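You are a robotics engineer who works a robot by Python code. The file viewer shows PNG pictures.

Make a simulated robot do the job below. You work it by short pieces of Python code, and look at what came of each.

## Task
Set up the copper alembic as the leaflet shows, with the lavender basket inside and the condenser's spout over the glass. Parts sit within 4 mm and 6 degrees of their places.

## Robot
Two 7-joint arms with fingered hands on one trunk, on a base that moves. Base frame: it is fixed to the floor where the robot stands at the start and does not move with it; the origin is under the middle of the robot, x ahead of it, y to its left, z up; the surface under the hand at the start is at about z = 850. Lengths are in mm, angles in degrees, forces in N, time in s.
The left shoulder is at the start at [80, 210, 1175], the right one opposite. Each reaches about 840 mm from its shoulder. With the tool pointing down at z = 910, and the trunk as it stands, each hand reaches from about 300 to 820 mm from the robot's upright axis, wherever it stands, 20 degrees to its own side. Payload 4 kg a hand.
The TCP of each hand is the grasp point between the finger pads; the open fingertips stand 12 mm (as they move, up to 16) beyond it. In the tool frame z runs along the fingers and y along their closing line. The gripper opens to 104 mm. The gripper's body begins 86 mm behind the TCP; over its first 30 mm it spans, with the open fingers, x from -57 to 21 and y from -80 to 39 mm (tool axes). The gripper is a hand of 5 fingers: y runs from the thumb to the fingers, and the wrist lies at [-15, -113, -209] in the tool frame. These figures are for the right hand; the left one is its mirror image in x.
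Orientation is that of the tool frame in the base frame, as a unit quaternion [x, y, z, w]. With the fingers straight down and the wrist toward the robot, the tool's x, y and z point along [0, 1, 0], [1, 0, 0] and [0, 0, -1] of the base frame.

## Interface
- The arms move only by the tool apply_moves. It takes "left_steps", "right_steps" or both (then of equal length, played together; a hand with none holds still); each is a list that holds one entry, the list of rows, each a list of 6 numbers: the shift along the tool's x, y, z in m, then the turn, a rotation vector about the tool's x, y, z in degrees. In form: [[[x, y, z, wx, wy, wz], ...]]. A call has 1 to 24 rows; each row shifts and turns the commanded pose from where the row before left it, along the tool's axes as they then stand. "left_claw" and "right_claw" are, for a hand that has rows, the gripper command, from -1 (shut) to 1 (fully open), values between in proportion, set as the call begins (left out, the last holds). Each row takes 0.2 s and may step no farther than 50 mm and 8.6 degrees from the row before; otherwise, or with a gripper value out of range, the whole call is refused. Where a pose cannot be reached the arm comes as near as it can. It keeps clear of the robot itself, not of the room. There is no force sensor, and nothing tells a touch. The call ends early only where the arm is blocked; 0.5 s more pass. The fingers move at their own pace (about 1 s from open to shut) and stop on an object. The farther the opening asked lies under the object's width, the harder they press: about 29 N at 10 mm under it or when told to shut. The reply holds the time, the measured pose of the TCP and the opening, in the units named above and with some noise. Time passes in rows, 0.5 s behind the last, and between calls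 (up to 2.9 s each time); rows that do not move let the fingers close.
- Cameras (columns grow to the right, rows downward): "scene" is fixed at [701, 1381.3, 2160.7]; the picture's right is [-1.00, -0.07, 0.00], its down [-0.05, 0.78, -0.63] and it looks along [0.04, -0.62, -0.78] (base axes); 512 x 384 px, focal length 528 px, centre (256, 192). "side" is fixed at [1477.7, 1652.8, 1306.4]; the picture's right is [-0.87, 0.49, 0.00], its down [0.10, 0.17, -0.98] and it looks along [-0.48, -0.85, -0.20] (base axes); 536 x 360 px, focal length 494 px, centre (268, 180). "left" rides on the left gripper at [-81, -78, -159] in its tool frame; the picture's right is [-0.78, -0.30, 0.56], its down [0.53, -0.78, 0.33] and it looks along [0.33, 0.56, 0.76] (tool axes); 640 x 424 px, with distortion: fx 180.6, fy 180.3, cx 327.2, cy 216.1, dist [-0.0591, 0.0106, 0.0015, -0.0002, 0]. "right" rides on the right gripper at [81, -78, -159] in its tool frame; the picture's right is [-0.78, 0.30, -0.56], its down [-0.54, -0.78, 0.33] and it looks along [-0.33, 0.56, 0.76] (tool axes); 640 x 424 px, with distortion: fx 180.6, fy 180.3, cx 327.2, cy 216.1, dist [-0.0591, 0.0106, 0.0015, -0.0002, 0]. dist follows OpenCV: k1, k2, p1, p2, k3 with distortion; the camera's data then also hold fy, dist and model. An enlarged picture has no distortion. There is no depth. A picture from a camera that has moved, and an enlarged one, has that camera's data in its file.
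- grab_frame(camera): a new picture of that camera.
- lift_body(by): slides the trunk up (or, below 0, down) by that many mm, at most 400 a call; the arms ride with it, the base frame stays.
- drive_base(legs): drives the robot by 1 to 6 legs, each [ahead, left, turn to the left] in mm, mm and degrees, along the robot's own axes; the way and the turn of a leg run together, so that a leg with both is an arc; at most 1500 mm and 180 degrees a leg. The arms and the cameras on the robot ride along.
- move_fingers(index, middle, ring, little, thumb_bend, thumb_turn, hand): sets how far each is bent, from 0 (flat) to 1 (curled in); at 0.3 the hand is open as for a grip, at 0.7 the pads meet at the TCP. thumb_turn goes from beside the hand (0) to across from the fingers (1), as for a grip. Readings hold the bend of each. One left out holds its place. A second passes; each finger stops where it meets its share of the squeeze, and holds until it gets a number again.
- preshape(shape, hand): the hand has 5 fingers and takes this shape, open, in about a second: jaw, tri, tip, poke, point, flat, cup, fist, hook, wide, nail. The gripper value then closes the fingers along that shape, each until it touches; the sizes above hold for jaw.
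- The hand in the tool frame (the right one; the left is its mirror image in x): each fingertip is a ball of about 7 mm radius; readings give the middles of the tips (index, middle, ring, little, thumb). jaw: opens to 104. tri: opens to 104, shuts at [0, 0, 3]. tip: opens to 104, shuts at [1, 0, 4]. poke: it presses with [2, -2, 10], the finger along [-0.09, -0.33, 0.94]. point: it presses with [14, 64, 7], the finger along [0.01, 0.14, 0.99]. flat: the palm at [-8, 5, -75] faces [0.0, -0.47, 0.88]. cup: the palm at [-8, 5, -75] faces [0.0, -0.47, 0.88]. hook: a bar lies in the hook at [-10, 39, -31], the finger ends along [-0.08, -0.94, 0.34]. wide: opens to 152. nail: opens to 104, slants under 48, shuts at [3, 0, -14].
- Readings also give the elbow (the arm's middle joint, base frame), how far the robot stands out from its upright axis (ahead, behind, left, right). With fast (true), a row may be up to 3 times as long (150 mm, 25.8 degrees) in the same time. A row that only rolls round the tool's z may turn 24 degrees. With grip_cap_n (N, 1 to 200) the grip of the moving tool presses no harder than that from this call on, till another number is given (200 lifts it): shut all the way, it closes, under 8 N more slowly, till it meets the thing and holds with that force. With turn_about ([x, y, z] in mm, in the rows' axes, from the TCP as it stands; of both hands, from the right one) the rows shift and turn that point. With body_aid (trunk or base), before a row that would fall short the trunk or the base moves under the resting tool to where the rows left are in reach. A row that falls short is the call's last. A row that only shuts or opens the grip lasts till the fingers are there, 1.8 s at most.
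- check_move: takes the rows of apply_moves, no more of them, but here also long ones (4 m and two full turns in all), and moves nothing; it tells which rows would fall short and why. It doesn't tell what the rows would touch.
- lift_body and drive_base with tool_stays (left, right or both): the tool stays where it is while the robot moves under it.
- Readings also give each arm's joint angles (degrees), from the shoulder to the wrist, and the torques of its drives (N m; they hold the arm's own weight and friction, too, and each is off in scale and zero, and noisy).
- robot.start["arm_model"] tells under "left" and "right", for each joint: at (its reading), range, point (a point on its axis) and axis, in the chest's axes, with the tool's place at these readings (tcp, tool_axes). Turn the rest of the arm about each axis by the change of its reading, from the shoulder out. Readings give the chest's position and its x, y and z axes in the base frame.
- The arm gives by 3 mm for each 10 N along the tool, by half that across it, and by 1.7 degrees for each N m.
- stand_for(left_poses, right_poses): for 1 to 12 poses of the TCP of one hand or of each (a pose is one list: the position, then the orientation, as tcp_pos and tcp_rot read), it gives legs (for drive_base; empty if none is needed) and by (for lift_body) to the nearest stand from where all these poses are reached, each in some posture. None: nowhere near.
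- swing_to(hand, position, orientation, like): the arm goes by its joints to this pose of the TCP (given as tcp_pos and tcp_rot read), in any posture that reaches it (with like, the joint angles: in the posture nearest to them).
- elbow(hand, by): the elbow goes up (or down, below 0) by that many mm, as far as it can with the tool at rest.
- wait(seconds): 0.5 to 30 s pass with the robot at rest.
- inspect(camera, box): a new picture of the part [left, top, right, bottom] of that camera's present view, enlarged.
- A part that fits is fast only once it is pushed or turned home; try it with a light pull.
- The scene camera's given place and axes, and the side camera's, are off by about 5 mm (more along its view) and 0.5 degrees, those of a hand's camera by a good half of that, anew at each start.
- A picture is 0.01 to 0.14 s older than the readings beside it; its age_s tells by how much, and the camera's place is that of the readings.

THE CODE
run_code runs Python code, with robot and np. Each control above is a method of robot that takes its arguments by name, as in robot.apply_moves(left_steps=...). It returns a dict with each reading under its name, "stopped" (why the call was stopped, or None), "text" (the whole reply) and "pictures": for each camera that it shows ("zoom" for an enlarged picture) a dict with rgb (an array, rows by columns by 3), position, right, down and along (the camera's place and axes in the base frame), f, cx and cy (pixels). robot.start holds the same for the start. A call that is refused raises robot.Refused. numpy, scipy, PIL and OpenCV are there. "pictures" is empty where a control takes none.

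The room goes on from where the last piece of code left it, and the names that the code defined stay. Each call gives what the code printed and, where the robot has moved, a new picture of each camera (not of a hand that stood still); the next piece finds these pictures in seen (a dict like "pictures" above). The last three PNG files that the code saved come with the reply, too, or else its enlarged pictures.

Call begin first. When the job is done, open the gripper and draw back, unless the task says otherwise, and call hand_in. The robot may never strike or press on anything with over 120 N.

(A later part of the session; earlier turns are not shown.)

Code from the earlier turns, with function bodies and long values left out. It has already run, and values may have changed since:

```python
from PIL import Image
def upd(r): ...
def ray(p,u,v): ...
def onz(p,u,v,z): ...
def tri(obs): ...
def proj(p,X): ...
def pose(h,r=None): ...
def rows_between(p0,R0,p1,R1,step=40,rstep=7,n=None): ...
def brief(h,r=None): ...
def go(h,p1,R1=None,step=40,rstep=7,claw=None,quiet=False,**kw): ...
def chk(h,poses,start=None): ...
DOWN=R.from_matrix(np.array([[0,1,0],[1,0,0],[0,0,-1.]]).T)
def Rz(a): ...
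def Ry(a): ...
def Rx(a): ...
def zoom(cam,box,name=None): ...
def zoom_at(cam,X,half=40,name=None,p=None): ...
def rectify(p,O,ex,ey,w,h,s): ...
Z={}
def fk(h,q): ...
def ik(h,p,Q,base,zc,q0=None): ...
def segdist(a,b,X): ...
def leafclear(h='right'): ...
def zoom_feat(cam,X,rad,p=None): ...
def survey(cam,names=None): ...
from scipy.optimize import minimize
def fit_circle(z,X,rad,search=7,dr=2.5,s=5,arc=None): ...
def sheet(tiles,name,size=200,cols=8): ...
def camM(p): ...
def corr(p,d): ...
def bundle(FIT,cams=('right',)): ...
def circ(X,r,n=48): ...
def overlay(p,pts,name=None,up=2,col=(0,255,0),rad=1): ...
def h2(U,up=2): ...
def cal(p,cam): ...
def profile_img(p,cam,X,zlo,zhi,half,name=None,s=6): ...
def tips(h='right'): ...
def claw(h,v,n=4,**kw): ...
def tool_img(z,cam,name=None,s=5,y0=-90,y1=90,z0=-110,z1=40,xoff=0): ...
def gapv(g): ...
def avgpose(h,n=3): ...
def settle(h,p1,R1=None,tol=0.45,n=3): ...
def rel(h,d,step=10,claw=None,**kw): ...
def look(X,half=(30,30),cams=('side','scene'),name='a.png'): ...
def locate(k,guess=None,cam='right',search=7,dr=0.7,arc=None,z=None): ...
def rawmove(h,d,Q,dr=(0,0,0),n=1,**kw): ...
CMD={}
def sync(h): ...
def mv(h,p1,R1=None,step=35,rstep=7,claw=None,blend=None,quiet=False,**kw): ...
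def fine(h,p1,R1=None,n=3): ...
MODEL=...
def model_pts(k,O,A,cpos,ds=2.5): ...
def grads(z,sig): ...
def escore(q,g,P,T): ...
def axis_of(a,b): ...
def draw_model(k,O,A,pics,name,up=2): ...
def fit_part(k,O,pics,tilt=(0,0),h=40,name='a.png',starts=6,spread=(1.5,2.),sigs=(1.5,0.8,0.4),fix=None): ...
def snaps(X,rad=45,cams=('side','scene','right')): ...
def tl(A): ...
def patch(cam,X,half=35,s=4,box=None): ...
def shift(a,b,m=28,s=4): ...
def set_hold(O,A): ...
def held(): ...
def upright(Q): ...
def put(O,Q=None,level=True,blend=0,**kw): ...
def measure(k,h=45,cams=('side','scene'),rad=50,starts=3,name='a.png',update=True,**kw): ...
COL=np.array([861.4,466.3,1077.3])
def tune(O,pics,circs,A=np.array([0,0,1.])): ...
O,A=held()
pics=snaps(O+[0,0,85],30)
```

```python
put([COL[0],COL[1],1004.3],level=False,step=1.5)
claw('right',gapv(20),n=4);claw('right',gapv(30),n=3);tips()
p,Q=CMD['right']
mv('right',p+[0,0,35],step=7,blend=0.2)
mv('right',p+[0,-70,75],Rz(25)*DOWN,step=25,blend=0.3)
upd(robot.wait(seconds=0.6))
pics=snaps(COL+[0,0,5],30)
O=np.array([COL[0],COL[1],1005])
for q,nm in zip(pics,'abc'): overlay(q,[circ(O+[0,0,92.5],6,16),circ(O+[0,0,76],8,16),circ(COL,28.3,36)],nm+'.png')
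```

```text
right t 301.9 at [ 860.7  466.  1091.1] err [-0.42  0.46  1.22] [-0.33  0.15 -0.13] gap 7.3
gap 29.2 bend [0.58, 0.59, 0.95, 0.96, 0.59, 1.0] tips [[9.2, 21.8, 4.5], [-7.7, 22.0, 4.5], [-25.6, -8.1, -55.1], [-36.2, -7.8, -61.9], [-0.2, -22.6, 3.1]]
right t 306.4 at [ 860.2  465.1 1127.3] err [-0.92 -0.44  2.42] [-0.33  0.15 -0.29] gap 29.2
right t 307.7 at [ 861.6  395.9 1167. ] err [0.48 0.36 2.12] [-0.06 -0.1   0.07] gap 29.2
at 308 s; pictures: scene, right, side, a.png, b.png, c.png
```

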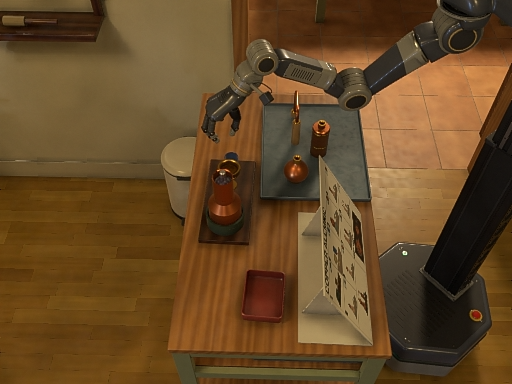

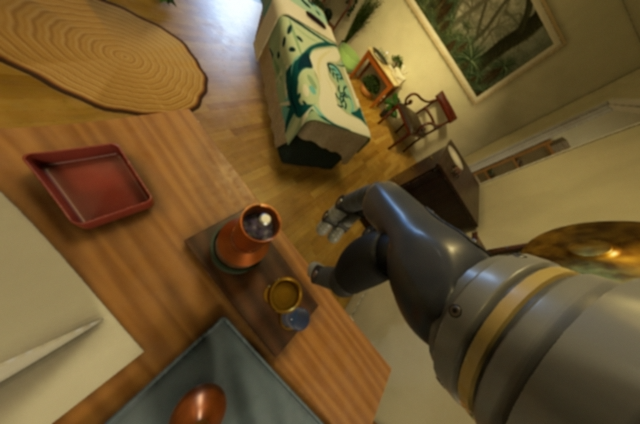

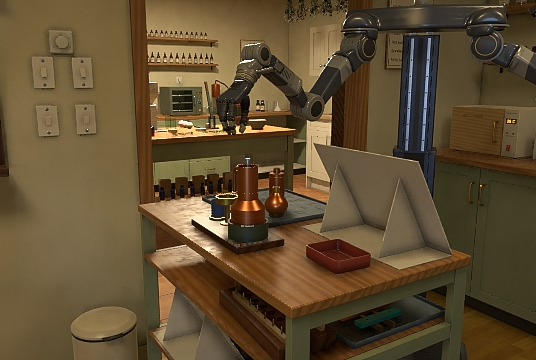

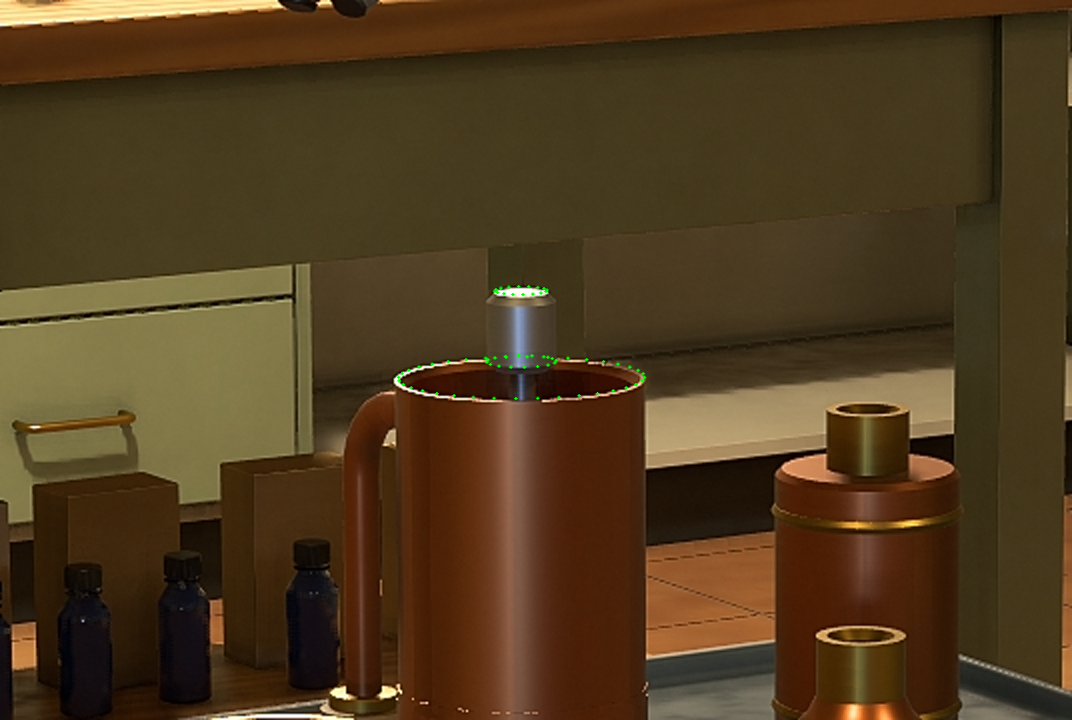

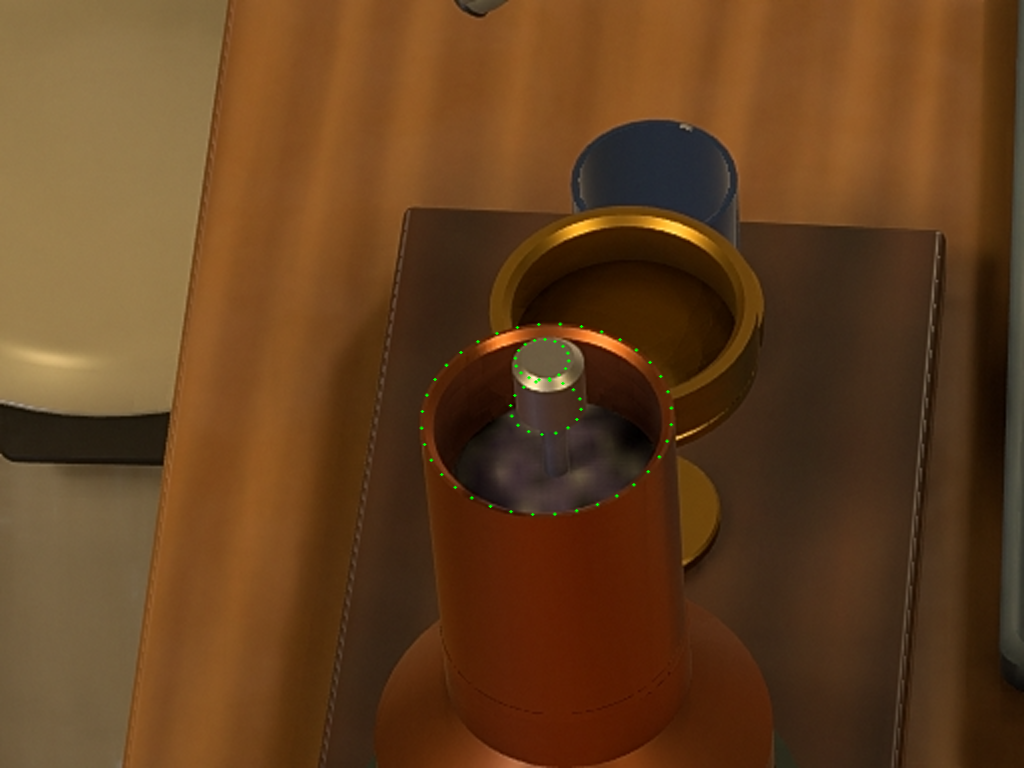

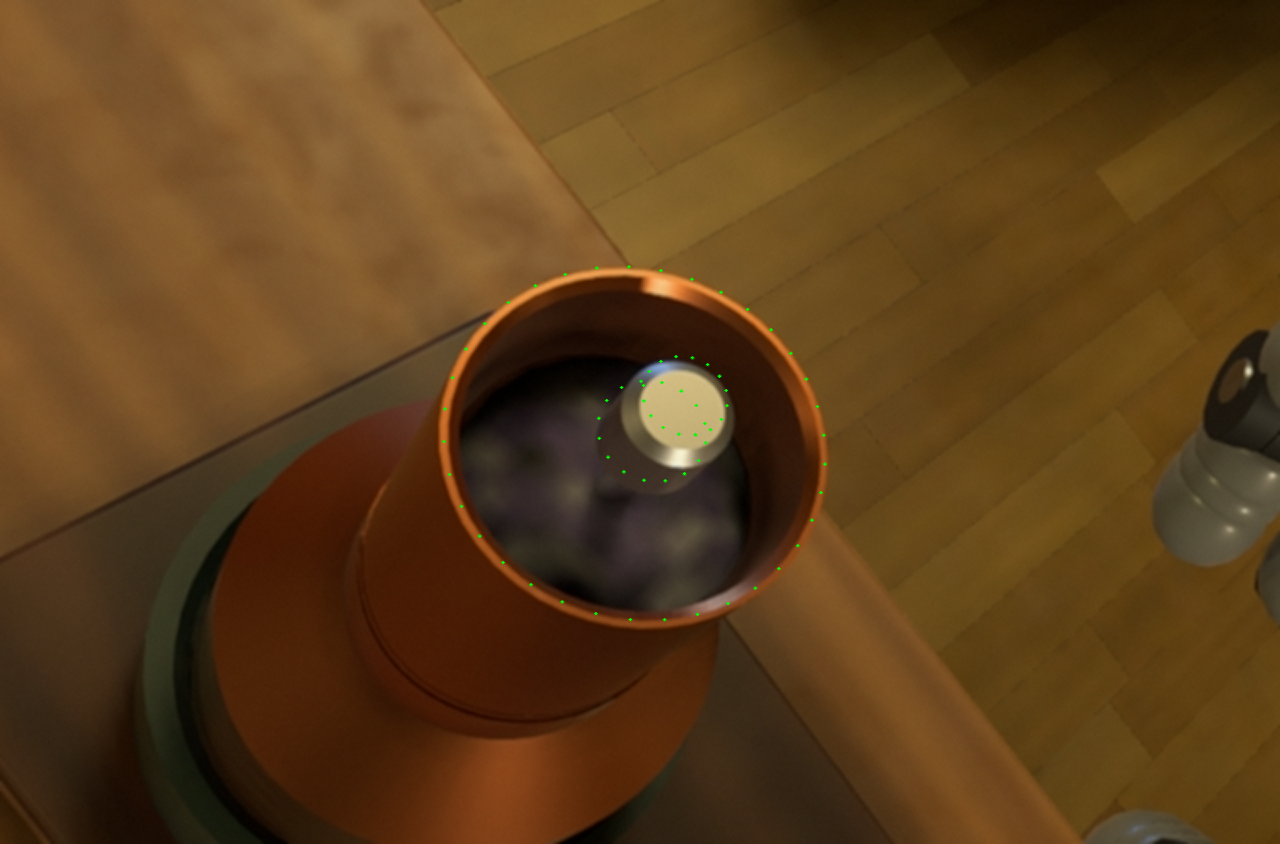

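```python
QT=Rz(10)*DOWN
mv('right',[740,280,1130],QT,claw=gapv(44));leafclear()
mv('right',[654,273,1040],QT);leafclear()
mv('right',[654,273,992],QT,step=15);leafclear()
upd(robot.wait(seconds=2))
ON=np.array([655.5,273.1,858.5])
pics=snaps(ON+[0,0,50],55)
cs=tune(ON,pics[:2],[(1,24.7,'front'),(14,28,'front'),(81.5,12.6,'front'),(99.3,12.5,'full'),(99.3,9.5,'full')])
prof=np.array([(18,32),(25,36),(32,38.7),(38,39.5),(45,38.3),(52,35),(60,29.5),(70,20.5),(78,14.5)],float)
Gs=[grads(q,0.9) for q in pics[:2]]
def fs(r): return -sum(escore(q,g,*model_pts(dict(sil=list(zip(prof[:,0],r)),circ=[]),ON,np.array([0,0,1.]),q['position'],ds=1.5)) for q,g in zip(pics[:1],Gs))
o=minimize(fs,prof[:,1],method='Powell',bounds=[(r-2,r+2) for r in prof[:,1]]);print(o.x,o.fun)
MODEL['onion']=dict(sil=[(2,25),(8,25),None]+list(zip(prof[:,0],o.x))+[None,(84,12.5),(99,12.5)],circ=cs)
O,A=fit_part('onion',ON,pics[:2],h=50,starts=2,name=None);draw_model('onion',O,A,pics,'a.png')
```

```text
right t 309.9 at [ 741.2  281.3 1130.5] err [1.2 1.3 0.5] [-0.16 -0.01  0.14] gap 42.6
elbow [ 412.   216.  1136.9] wrist [ 632.55  247.23 1339.57] forearm axis to leaflet 221 hand axis 181 cam 188
right t 311.3 at [ 652.7  274.3 1040.2] err [-1.3  1.3  0.2] [-0.24 -0.1   0.14] gap 43.0
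elbow [ 274.6  231.9 1110.8] wrist [ 543.73  240.5  1249.15] forearm axis to leaflet 214 hand axis 136 cam 108
right t 312.5 at [653.8 272.1 992.9] err [-0.2 -0.9  0.9] [-0.16 -0.01  0.14] gap 43.0
elbow [ 255.7  234.4 1116.6] wrist [ 545.15  238.03 1201.97] forearm axis to leaflet 190 hand axis 142 cam 79
1 24.7 front -> 0.0 23.45 1.72
14 28 front -> 14.5 29.25 1.43
81.5 12.6 front -> 82.25 12.35 1.61
99.3 12.5 full -> 99.3 12.5 3.01
99.3 9.5 full -> 99.3 9.25 3.07
[32.04 36.5  38.37 39.55 38.98 35.64 31.23 20.05 13.19] -1.092033864094117
onion bottom [655.63 272.71 858.49] tilt [0.02 0.18] scores [np.float64(2.102), np.float64(2.101)] 2nd [ 0.01  0.05  0.03  0.01 -0.  ]
at 314 s; pictures: scene, right, side, a.png
```

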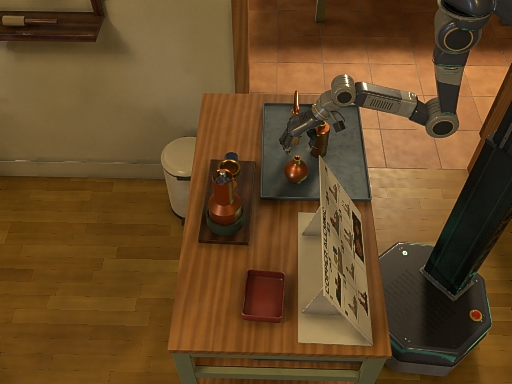

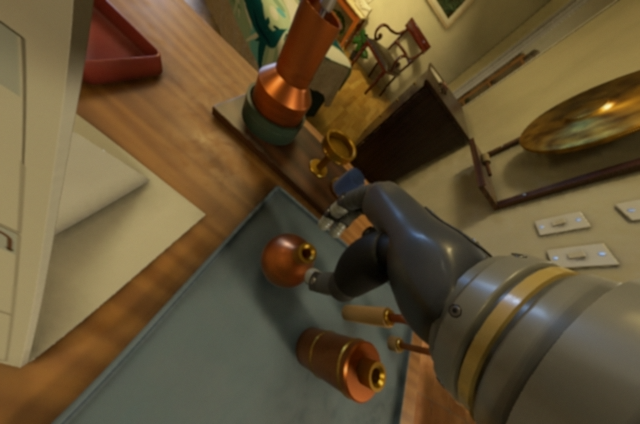

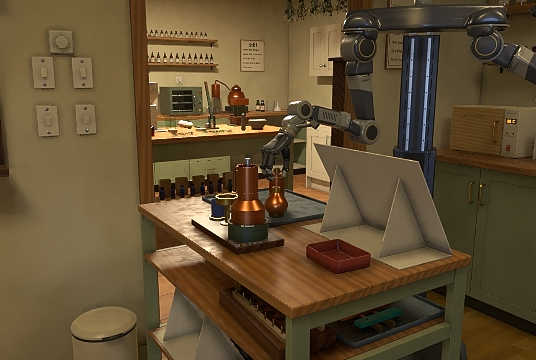

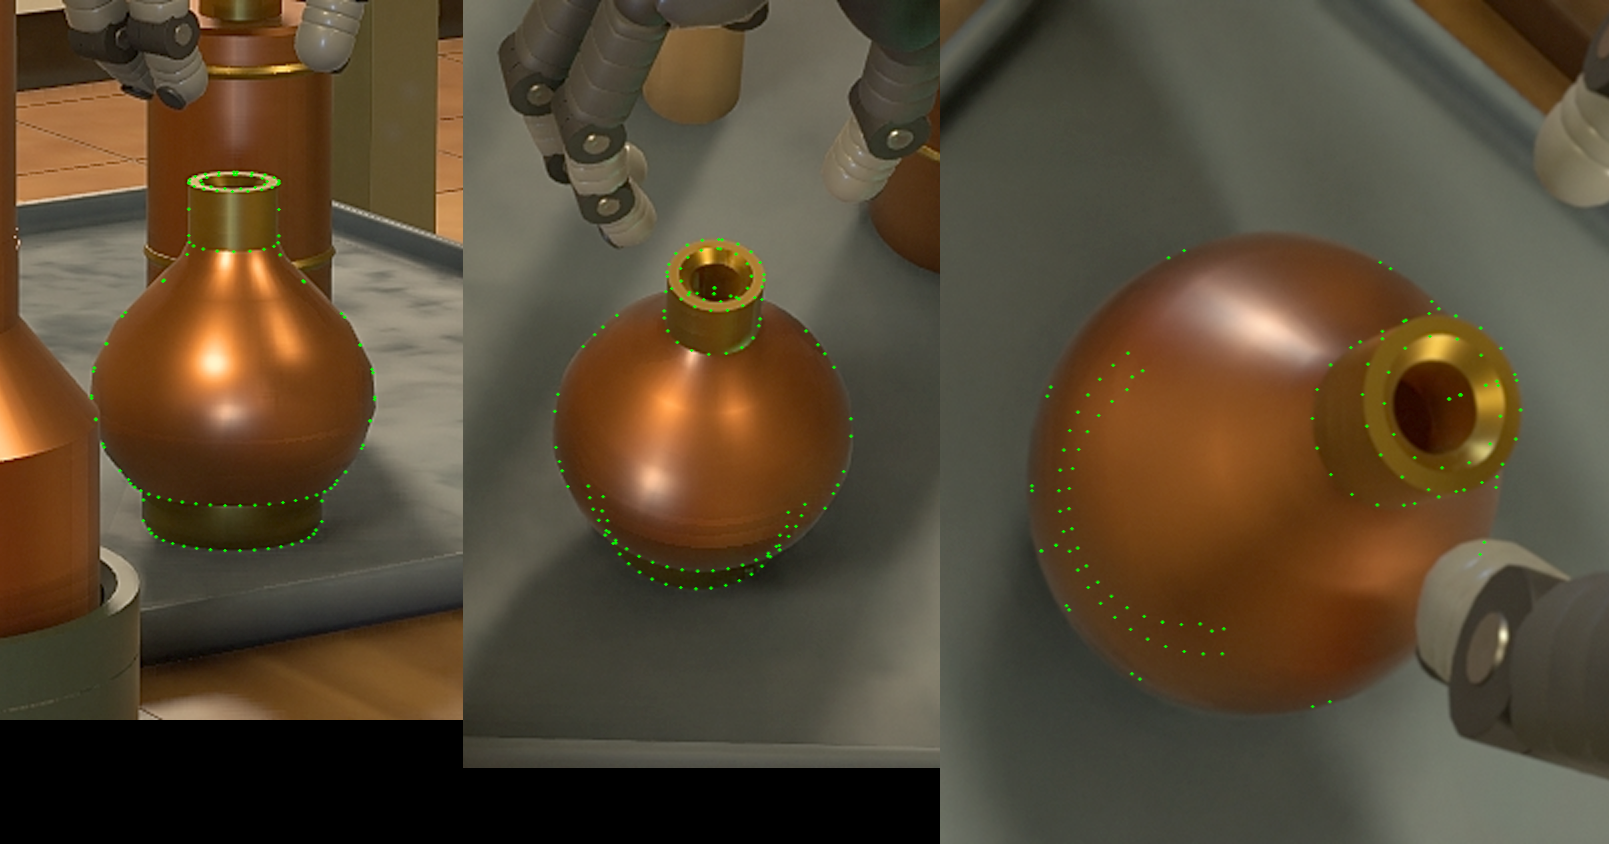

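```python
QT=Rz(22)*DOWN
G=np.array([655.6,272.9,952.0])-QT.apply([0,0.8,0])
mv('right',G+[0,0,24],QT,step=10,blend=0.3)
mv('right',G,QT,step=6,blend=0.2);leafclear()
claw('right',gapv(31),n=3,grip_cap_n=14);tips()
claw('right',-1,n=6,grip_cap_n=14);tips();brief('right')
set_hold([655.6,272.9,858.5],[0,0,1])
mv('right',G+[0,0,18],QT,step=4,blend=0);tips()
z=zoom('right',[255,195,375,305],'b.png')
O,A,pics=measure('onion',h=88,rad=55,starts=3,spread=(1,3))
```

```text
right t 315.3 at [655.3 272.5 975.2] err [ 0.44 -0.1  -0.8 ] [ 0.22  0.13 -0.14] gap 43.0
right t 316.4 at [653.8 272.5 953.4] err [-1.06 -0.1   1.4 ] [ 0.22  0.13 -0.24] gap 43.0
elbow [ 259.2  235.  1116.7] wrist [ 554.87  215.86 1162.4 ] forearm axis to leaflet 194 hand axis 155 cam 89
gap 29.1 bend [0.57, 0.59, 0.95, 0.96, 0.59, 1.0] tips [[8.5, 23.5, 4.1], [-7.6, 22.4, 4.4], [-24.7, -7.2, -55.4], [-37.3, -7.5, -61.6], [-0.1, -23.3, 2.8]]
gap 20.0 bend [0.63, 0.64, 1.0, 1.0, 0.62, 1.0] tips [[9.5, 15.5, 3.9], [-8.3, 15.5, 4.9], [-25.2, -4.6, -65.0], [-37.3, -5.9, -69.9], [0.7, -17.1, 2.1]]
right t 320.1 pos [653.5 271.  952.7] rot [0.561, 0.828, 0.0, -0.002] gap 20.0 stopped None J [51.1, -3.1, -4.2, 98.2, 17.3, -62.2, -29.6]
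in tool [-0.14  1.01 93.78] [0.001, -0.0, -1.0]
right t 321.5 at [654.1 272.1 968.7] err [-0.76 -0.5  -1.3 ] [ 0.13  0.19 -0.24] gap 19.2
gap 19.2 bend [0.64, 0.64, 1.0, 1.0, 0.62, 1.0] tips [[8.6, 14.9, 3.4], [-7.9, 15.9, 3.4], [-25.2, -3.6, -64.9], [-37.3, -5.1, -70.3], [-1.0, -15.8, 1.9]]
predicted [655.85 272.85 876.22] [-0.03  0.04]
onion bottom [653.57 271.23 875.52] tilt [0.36 0.61] scores [np.float64(1.608), np.float64(1.608), np.float64(1.607)] 2nd [0.05 0.03 0.05 0.04 0.03]
in tool [-0.79 -1.71 94.48] [0.007, 0.01, -1.0]
at 322 s; pictures: scene, right, side, b.png, a.png
```

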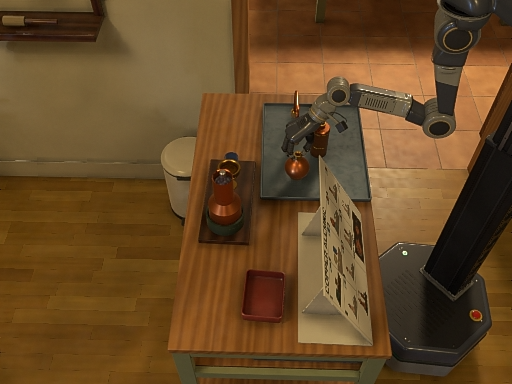

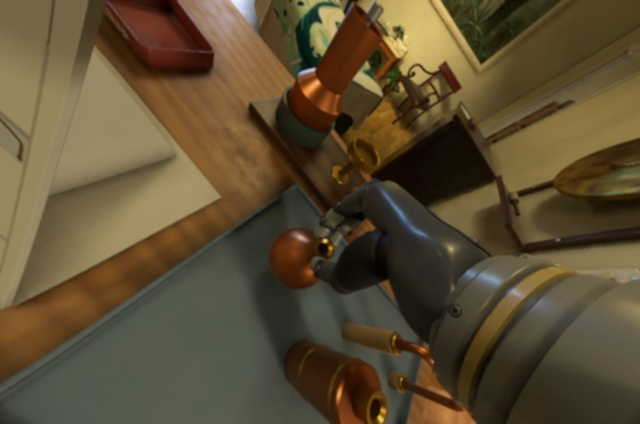

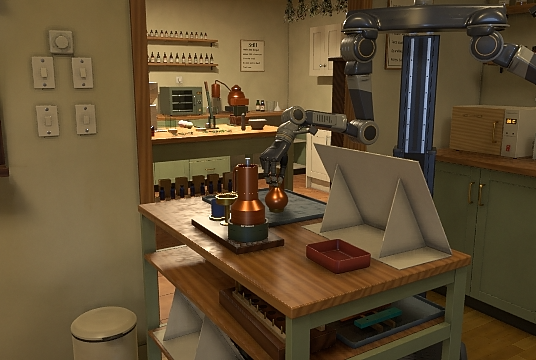

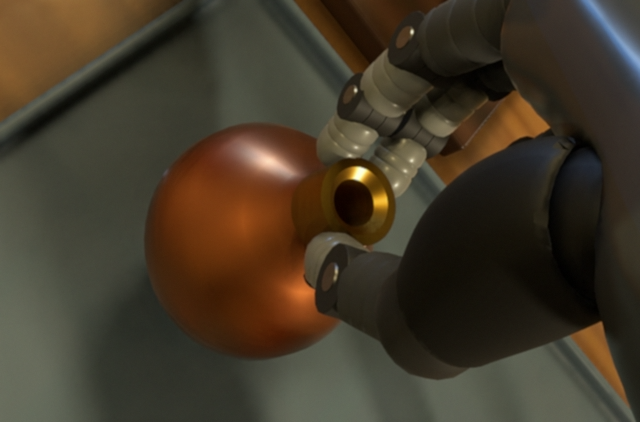

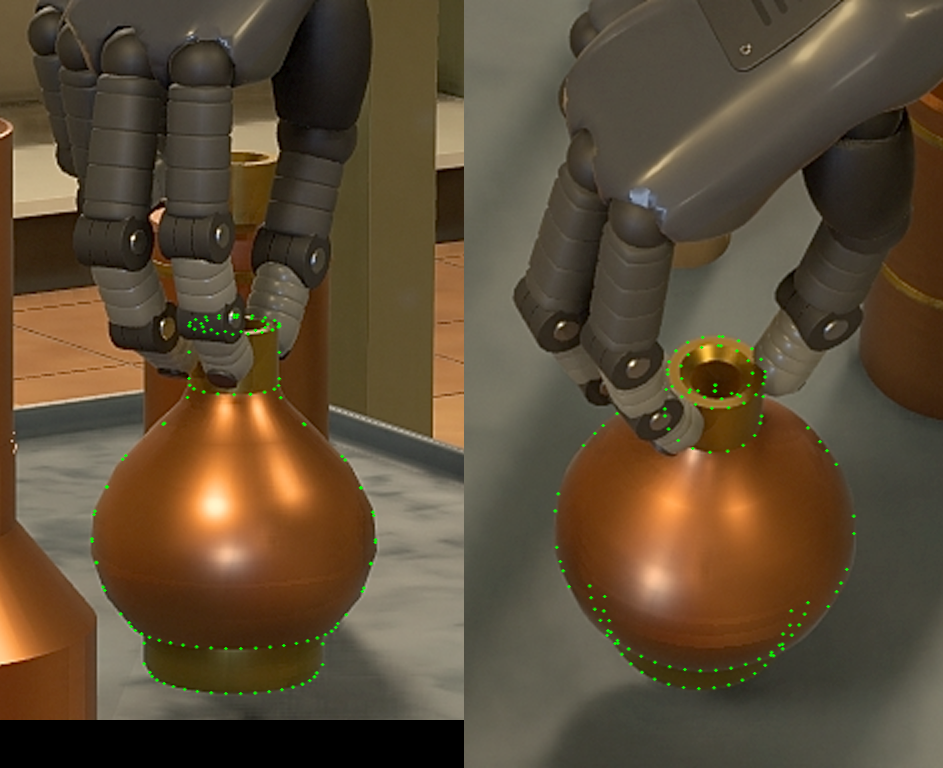

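```python
put([680,270,980],step=20,blend=0.3)
put([770,310,1090],step=22,blend=0.3);leafclear();tips()
put([830,400,1125],Rz(5)*CMD['right'][1],step=20,blend=0.3);leafclear()
put(COL+[0,0,45],step=15,blend=0.3)
O,A,pics=measure('onion',h=50,rad=62,starts=2,name='b.png')
put(COL+[0,0,27],step=6,blend=0)
put(COL+[0,0,8],step=5,blend=0);tips()
O,A,pics=measure('onion',h=50,rad=62,starts=3)
```

```text
right t 323.8 at [ 681.2  269.8 1073.9] err [ 0.51 -0.57 -0.59] [-0.13  0.04  0.17] gap 19.3
right t 325.7 at [ 770.9  308.9 1183.2] err [ 0.21 -1.47 -1.29] [-0.23  0.1   0.12] gap 18.7
elbow [ 466.1  215.9 1168.7] wrist [ 670.99  250.97 1391.38] forearm axis to leaflet 221 hand axis 204 cam 241
gap 18.7 bend [0.64, 0.64, 1.0, 1.0, 0.63, 1.0] tips [[8.6, 14.9, 3.4], [-9.2, 14.6, 4.5], [-25.2, -3.6, -64.9], [-37.3, -5.1, -70.3], [-0.1, -16.3, 1.9]]
right t 327.7 at [ 830.6  398.4 1220. ] err [-0.06 -2.03  0.51] [-0.03  0.2  -0.02] gap 18.7
elbow [ 525.   253.7 1223.2] wrist [ 736.43  331.4  1428.13] forearm axis to leaflet 195 hand axis 253 cam 292
right t 329.3 at [ 863.   467.4 1217.3] err [0.94 0.67 0.51] [-0.03  0.2  -0.11] gap 18.7
predicted [ 861.58  466.49 1122.45] [0.06 0.01]
onion bottom [ 862.75  469.88 1122.35] tilt [-0.6  -0.57] scores [np.float64(1.412), np.float64(1.402)] 2nd [ 0.36 -0.1  -0.04 -0.41  0.12]
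in tool [ 1.7   0.88 94.62] [0.004, -0.005, -1.0]
right t 331.6 at [ 863.1  465.3 1199.4] err [1.13 1.01 0.48] [ 0.53 -0.04  0.02] gap 18.7
right t 332.9 at [ 862.4  463.4 1181.3] err [ 0.43 -0.89  1.38] [0.43 0.02 0.12] gap 17.9
gap 17.9 bend [0.64, 0.64, 1.0, 1.0, 0.63, 1.0] tips [[9.1, 15.5, 3.8], [-8.7, 16.1, 3.6], [-25.2, -3.6, -64.9], [-37.3, -5.1, -70.3], [-1.3, -16.3, 2.5]]
predicted [ 861.4  466.3 1085.3] [0. 0.]
onion bottom [ 861.39  465.4  1085.92] tilt [ 0.46 -0.4 ] scores [np.float64(1.324), np.float64(1.324), np.float64(1.323)] 2nd [-0.02 -0.01 -0.   -0.01  0.02]
in tool [ 0.9   0.45 94.01] [-0.006, -0.001, -1.0]
at 333 s; pictures: scene, right, side, b.png, a.png
```

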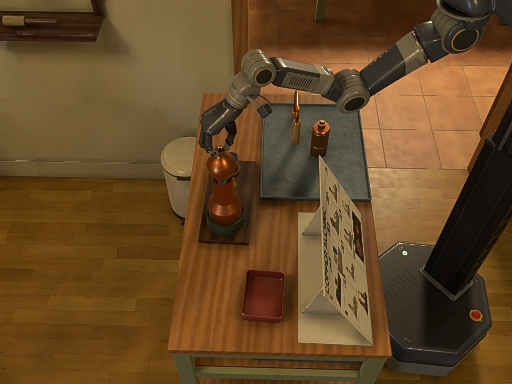

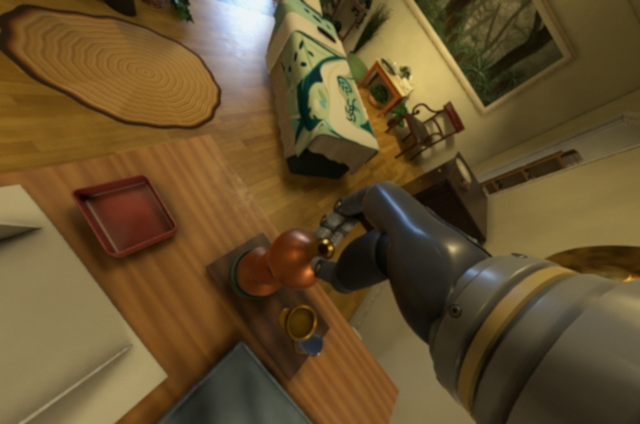

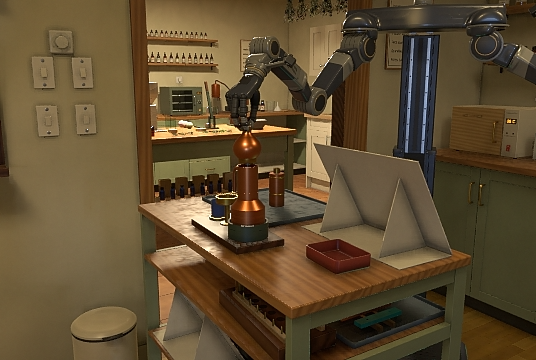

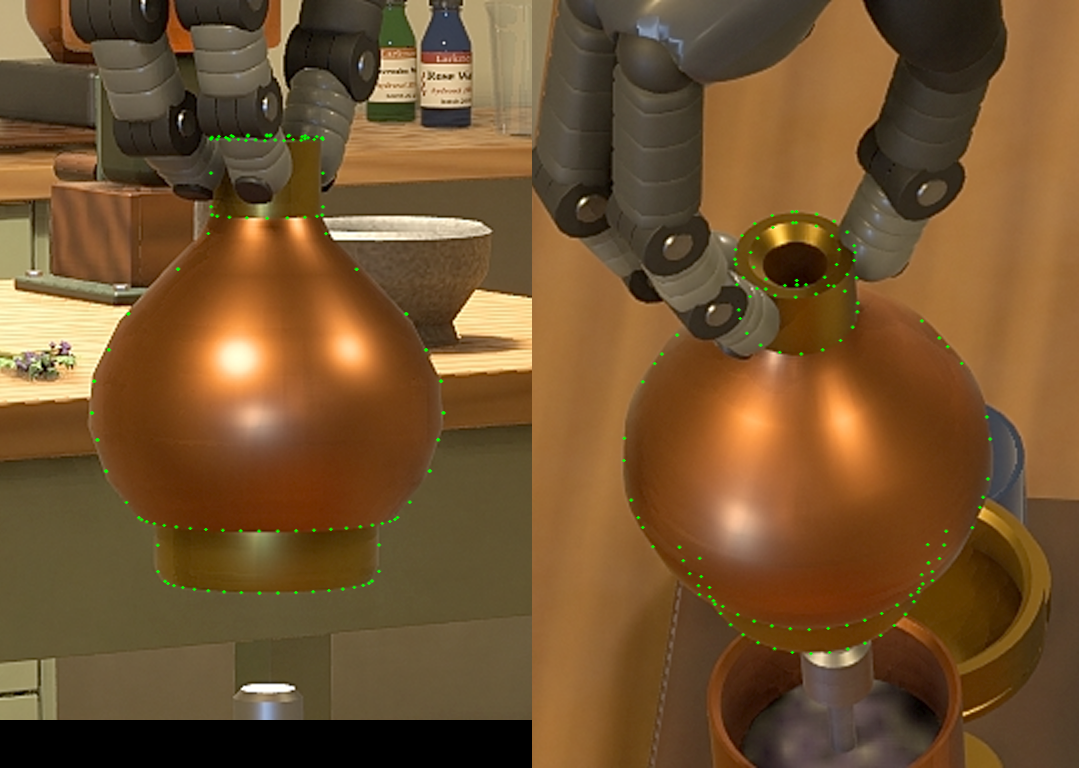

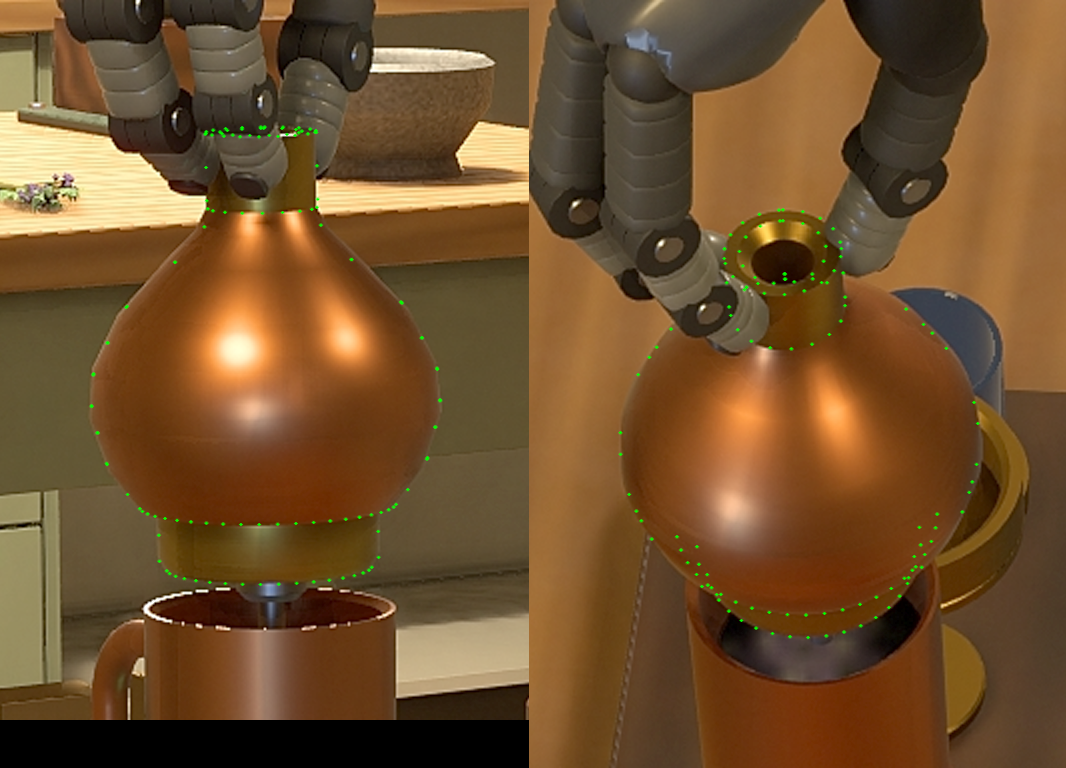

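```python
put(COL+[0,0.2,4],level=False,step=3)
put(COL+[0,0.2,-6],level=False,step=2)
put(COL+[-0.3,0.4,-14.3],level=False,step=2);tips()
O,A,pics=measure('onion',h=50,rad=62,starts=2,update=False)
```

```text
right t 334.3 at [ 863.7  464.8 1177. ] err [ 1.72 -0.59  1.7 ] [ 0.53 -0.04  0.12] gap 17.9
right t 335.6 at [ 861.5  465.2 1167.9] err [-0.48 -0.19  2.6 ] [0.43 0.02 0.12] gap 17.7
right t 336.9 at [ 861.8  465.7 1158.5] err [0.12 0.11 1.5 ] [ 0.53 -0.04  0.02] gap 17.7
gap 17.7 bend [0.64, 0.64, 1.0, 1.0, 0.63, 1.0] tips [[9.1, 15.5, 3.8], [-9.6, 14.9, 3.9], [-25.2, -3.6, -64.9], [-37.3, -5.1, -70.3], [-0.3, -15.8, 3.1]]
predicted [ 861.1  466.7 1063. ] [ 0.46 -0.4 ]
onion bottom [ 860.57  467.21 1063.23] tilt [ 0.39 -0.32] scores [np.float64(1.123), np.float64(1.123)] 2nd [-0.04 -0.06 -0.02  0.03  0.03]
at 337 s; pictures: scene, right, side, a.png
```

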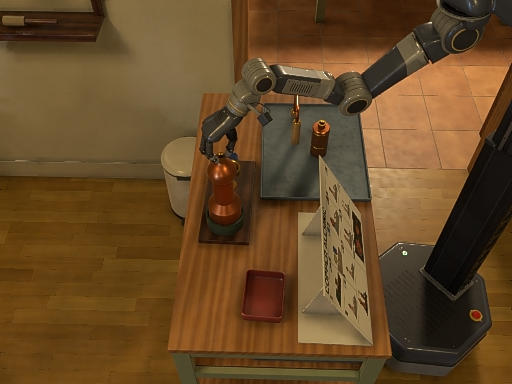

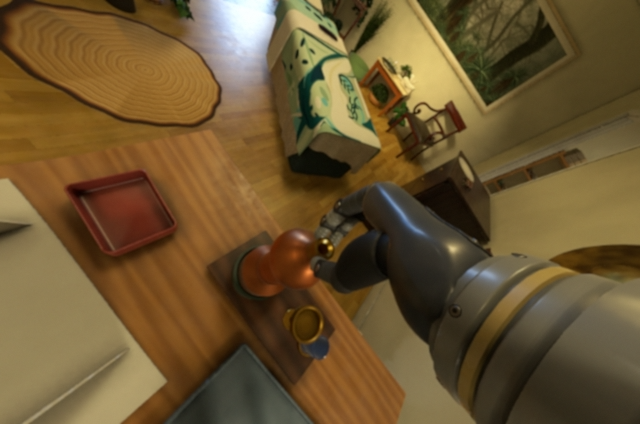

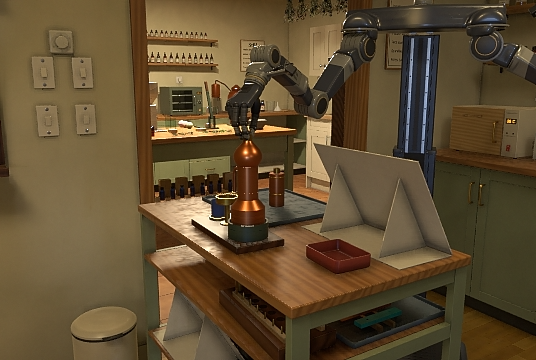

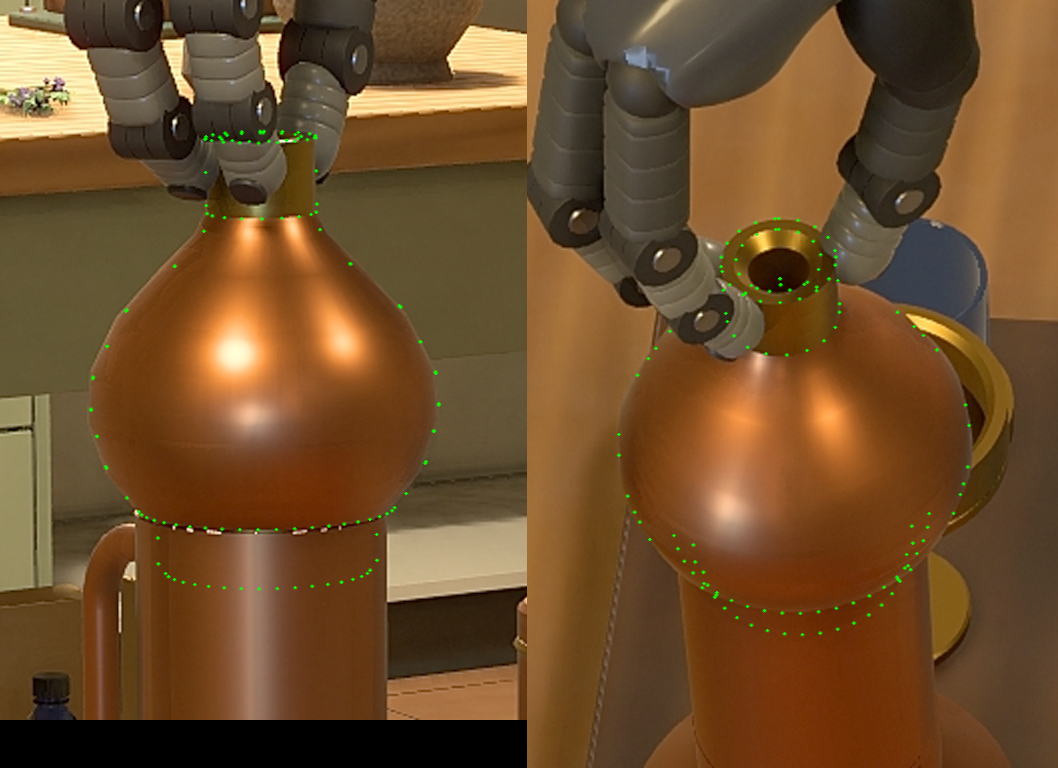

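```python
put(COL+[-0.1,0.2,-16.3],level=False,step=1.5)
put(COL+[-0.1,0.2,-15.2],level=False,step=1.5)
claw('right',gapv(30),n=4);claw('right',gapv(44),n=3);tips()
p,Q=CMD['right']
mv('right',p+[0,0,35],step=7,blend=0.2)
mv('right',p+[0,-80,60],Rz(25)*DOWN,step=25,blend=0.3)
upd(robot.wait(seconds=0.6))
pics=snaps(COL+[0,0,40],55)
MODEL['onion_in']=dict(sil=MODEL['onion']['sil'][3:],circ=MODEL['onion']['circ'][2:])
O,A=fit_part('onion_in',COL+[0,0,-14.5],pics[:2],h=70,starts=3,name=None);draw_model('onion_in',O,A,pics,'a.png')
HEAD=O+99.3*A;print(HEAD)
c,im=locate('onion',HEAD,search=3);c2,im2=locate('onion',HEAD,cam='scene',search=3);sheet([('r',im),('s',im2)],'b.png',300,2)
```

```text
right t 338.2 at [ 861.5  464.9 1159.2] err [-0.38 -0.49  4.2 ] [ 0.57 -0.2   0.12] gap 18.0
right t 338.7 at [ 861.6  464.5 1159.4] err [-0.28 -0.89  3.3 ] [ 0.63 -0.1   0.12] gap 18.0
gap 43.4 bend [0.53, 0.53, 0.95, 0.96, 0.53, 1.0] tips [[9.1, 28.9, 3.6], [-9.1, 29.3, 4.5], [-25.1, -6.8, -56.2], [-36.1, -9.0, -62.0], [-0.7, -29.6, 3.2]]
right t 343.8 at [ 862.7  465.8 1192.8] err [0.82 0.41 1.7 ] [ 0.53 -0.04  0.12] gap 43.4
right t 345.1 at [ 862.2  385.4 1215.9] err [ 0.32  0.01 -0.2 ] [0.22 0.13 0.32] gap 43.4
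onion_in bottom [ 860.55  480.52 1067.51] tilt [ 0.17 -6.39] scores [np.float64(1.593), np.float64(1.592), np.float64(1.574)] 2nd [-0.01  0.05  0.01  0.04 -0.1 ]
[ 860.86  469.47 1166.19]
onion right [ 857.85  464.2  1166.19] r 10.76 score 0.88
onion scene [ 860.7   470.91 1166.19] r 12.41 score 0.77
at 346 s; pictures: scene, right, side, a.png, b.png
```

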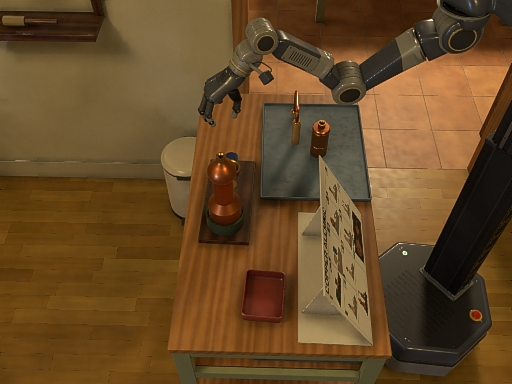

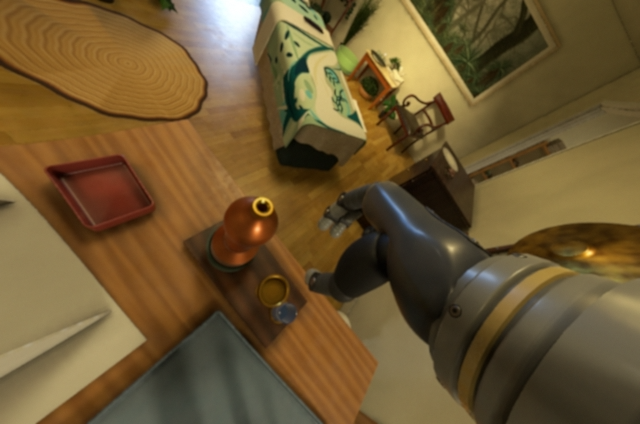

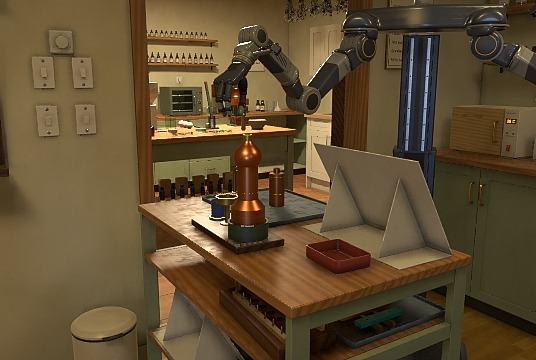

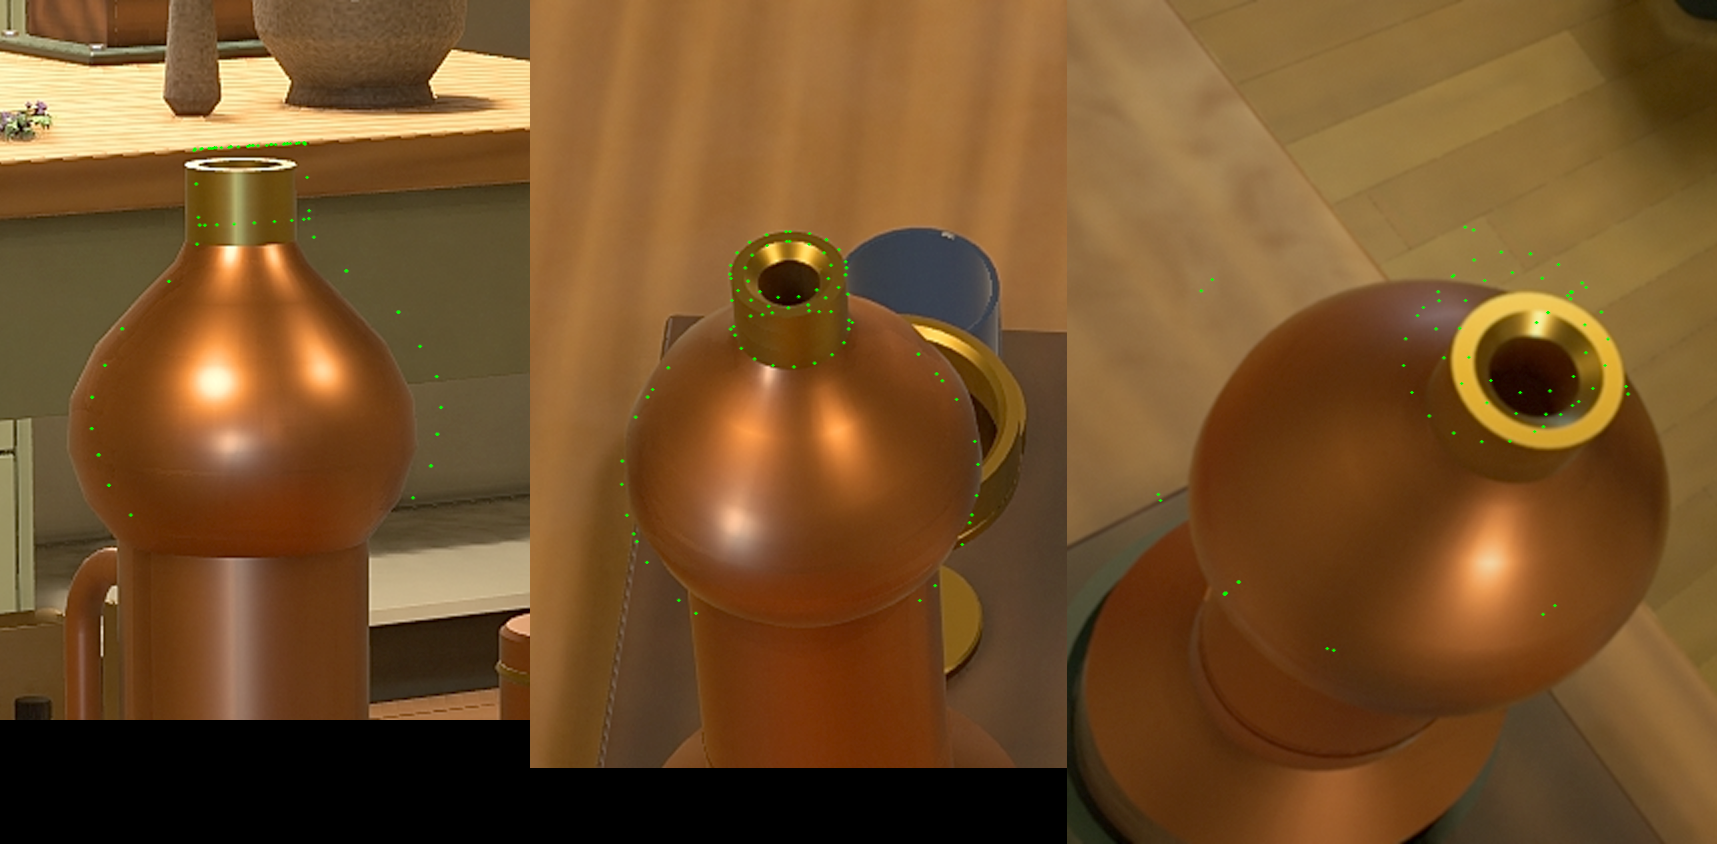

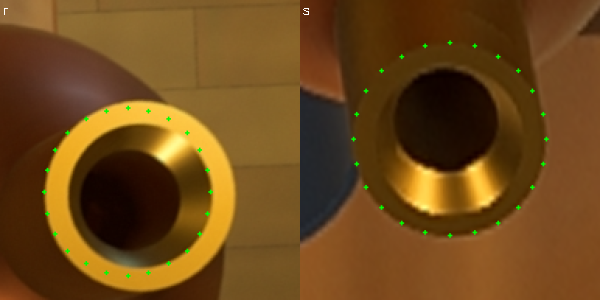

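```python
O,A=fit_part('onion_in',COL+[0,0,-14.5],pics[:2],h=70,starts=3,name=None,sigs=(0.5,0.3),spread=(0.4,0.4));draw_model('onion_in',O,A,pics,'a.png')
HEAD=O+99.3*A;print(HEAD)
c,im=locate('onion',HEAD,search=3);c2,im2=locate('onion',HEAD,cam='scene',search=3)
mv('right',[740,220,1130],Rz(15)*DOWN,claw=gapv(76));leafclear()
mv('right',[640,70,1075],Rz(15)*DOWN);leafclear()
upd(robot.wait(seconds=0.6))
CD=np.array([581.9,152.9,858.5])
Z['spA']=cal(zoom_feat('right',[580,125,920],60),'right');Image.fromarray(Z['spA']['rgb']).save('b.png')
Z['spS']=cal(zoom_at('side',CD+[0,0,70],half=30,name='c.png'),'side')
print(Z['spA']['position'])
```

```text
onion_in bottom [ 861.39  465.63 1062.45] tilt [0.1  0.54] scores [np.float64(2.01), np.float64(1.986), np.float64(1.981)] 2nd [-0.   -0.28  0.12  0.07  0.8 ]
[ 861.57  466.56 1161.75]
onion right [ 861.58  464.51 1161.75] r 12.51 score 1.36
onion scene [ 861.42  466.84 1161.75] r 12.45 score 0.77
right t 347.6 at [ 740.4  219.9 1131.5] err [ 0.4 -0.1  1.5] [ 0.11 -0.23 -0.05] gap 74.8
elbow [ 409.5  202.3 1139.3] wrist [ 634.26  175.84 1339.99] forearm axis to leaflet 252 hand axis 227 cam 217
right t 349.2 at [ 639.5   69.3 1073.9] err [-0.5 -0.7 -1.1] [ 0.27 -0.21  0.11] gap 74.8
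elbow [ 352.1  198.9 1122. ] wrist [ 533.56   24.36 1282.3 ] forearm axis to leaflet 295 hand axis 333 cam 302
[ 542.32  127.01 1234.93]
at 350 s; pictures: scene, right, side, a.png, b.png, c.png
```

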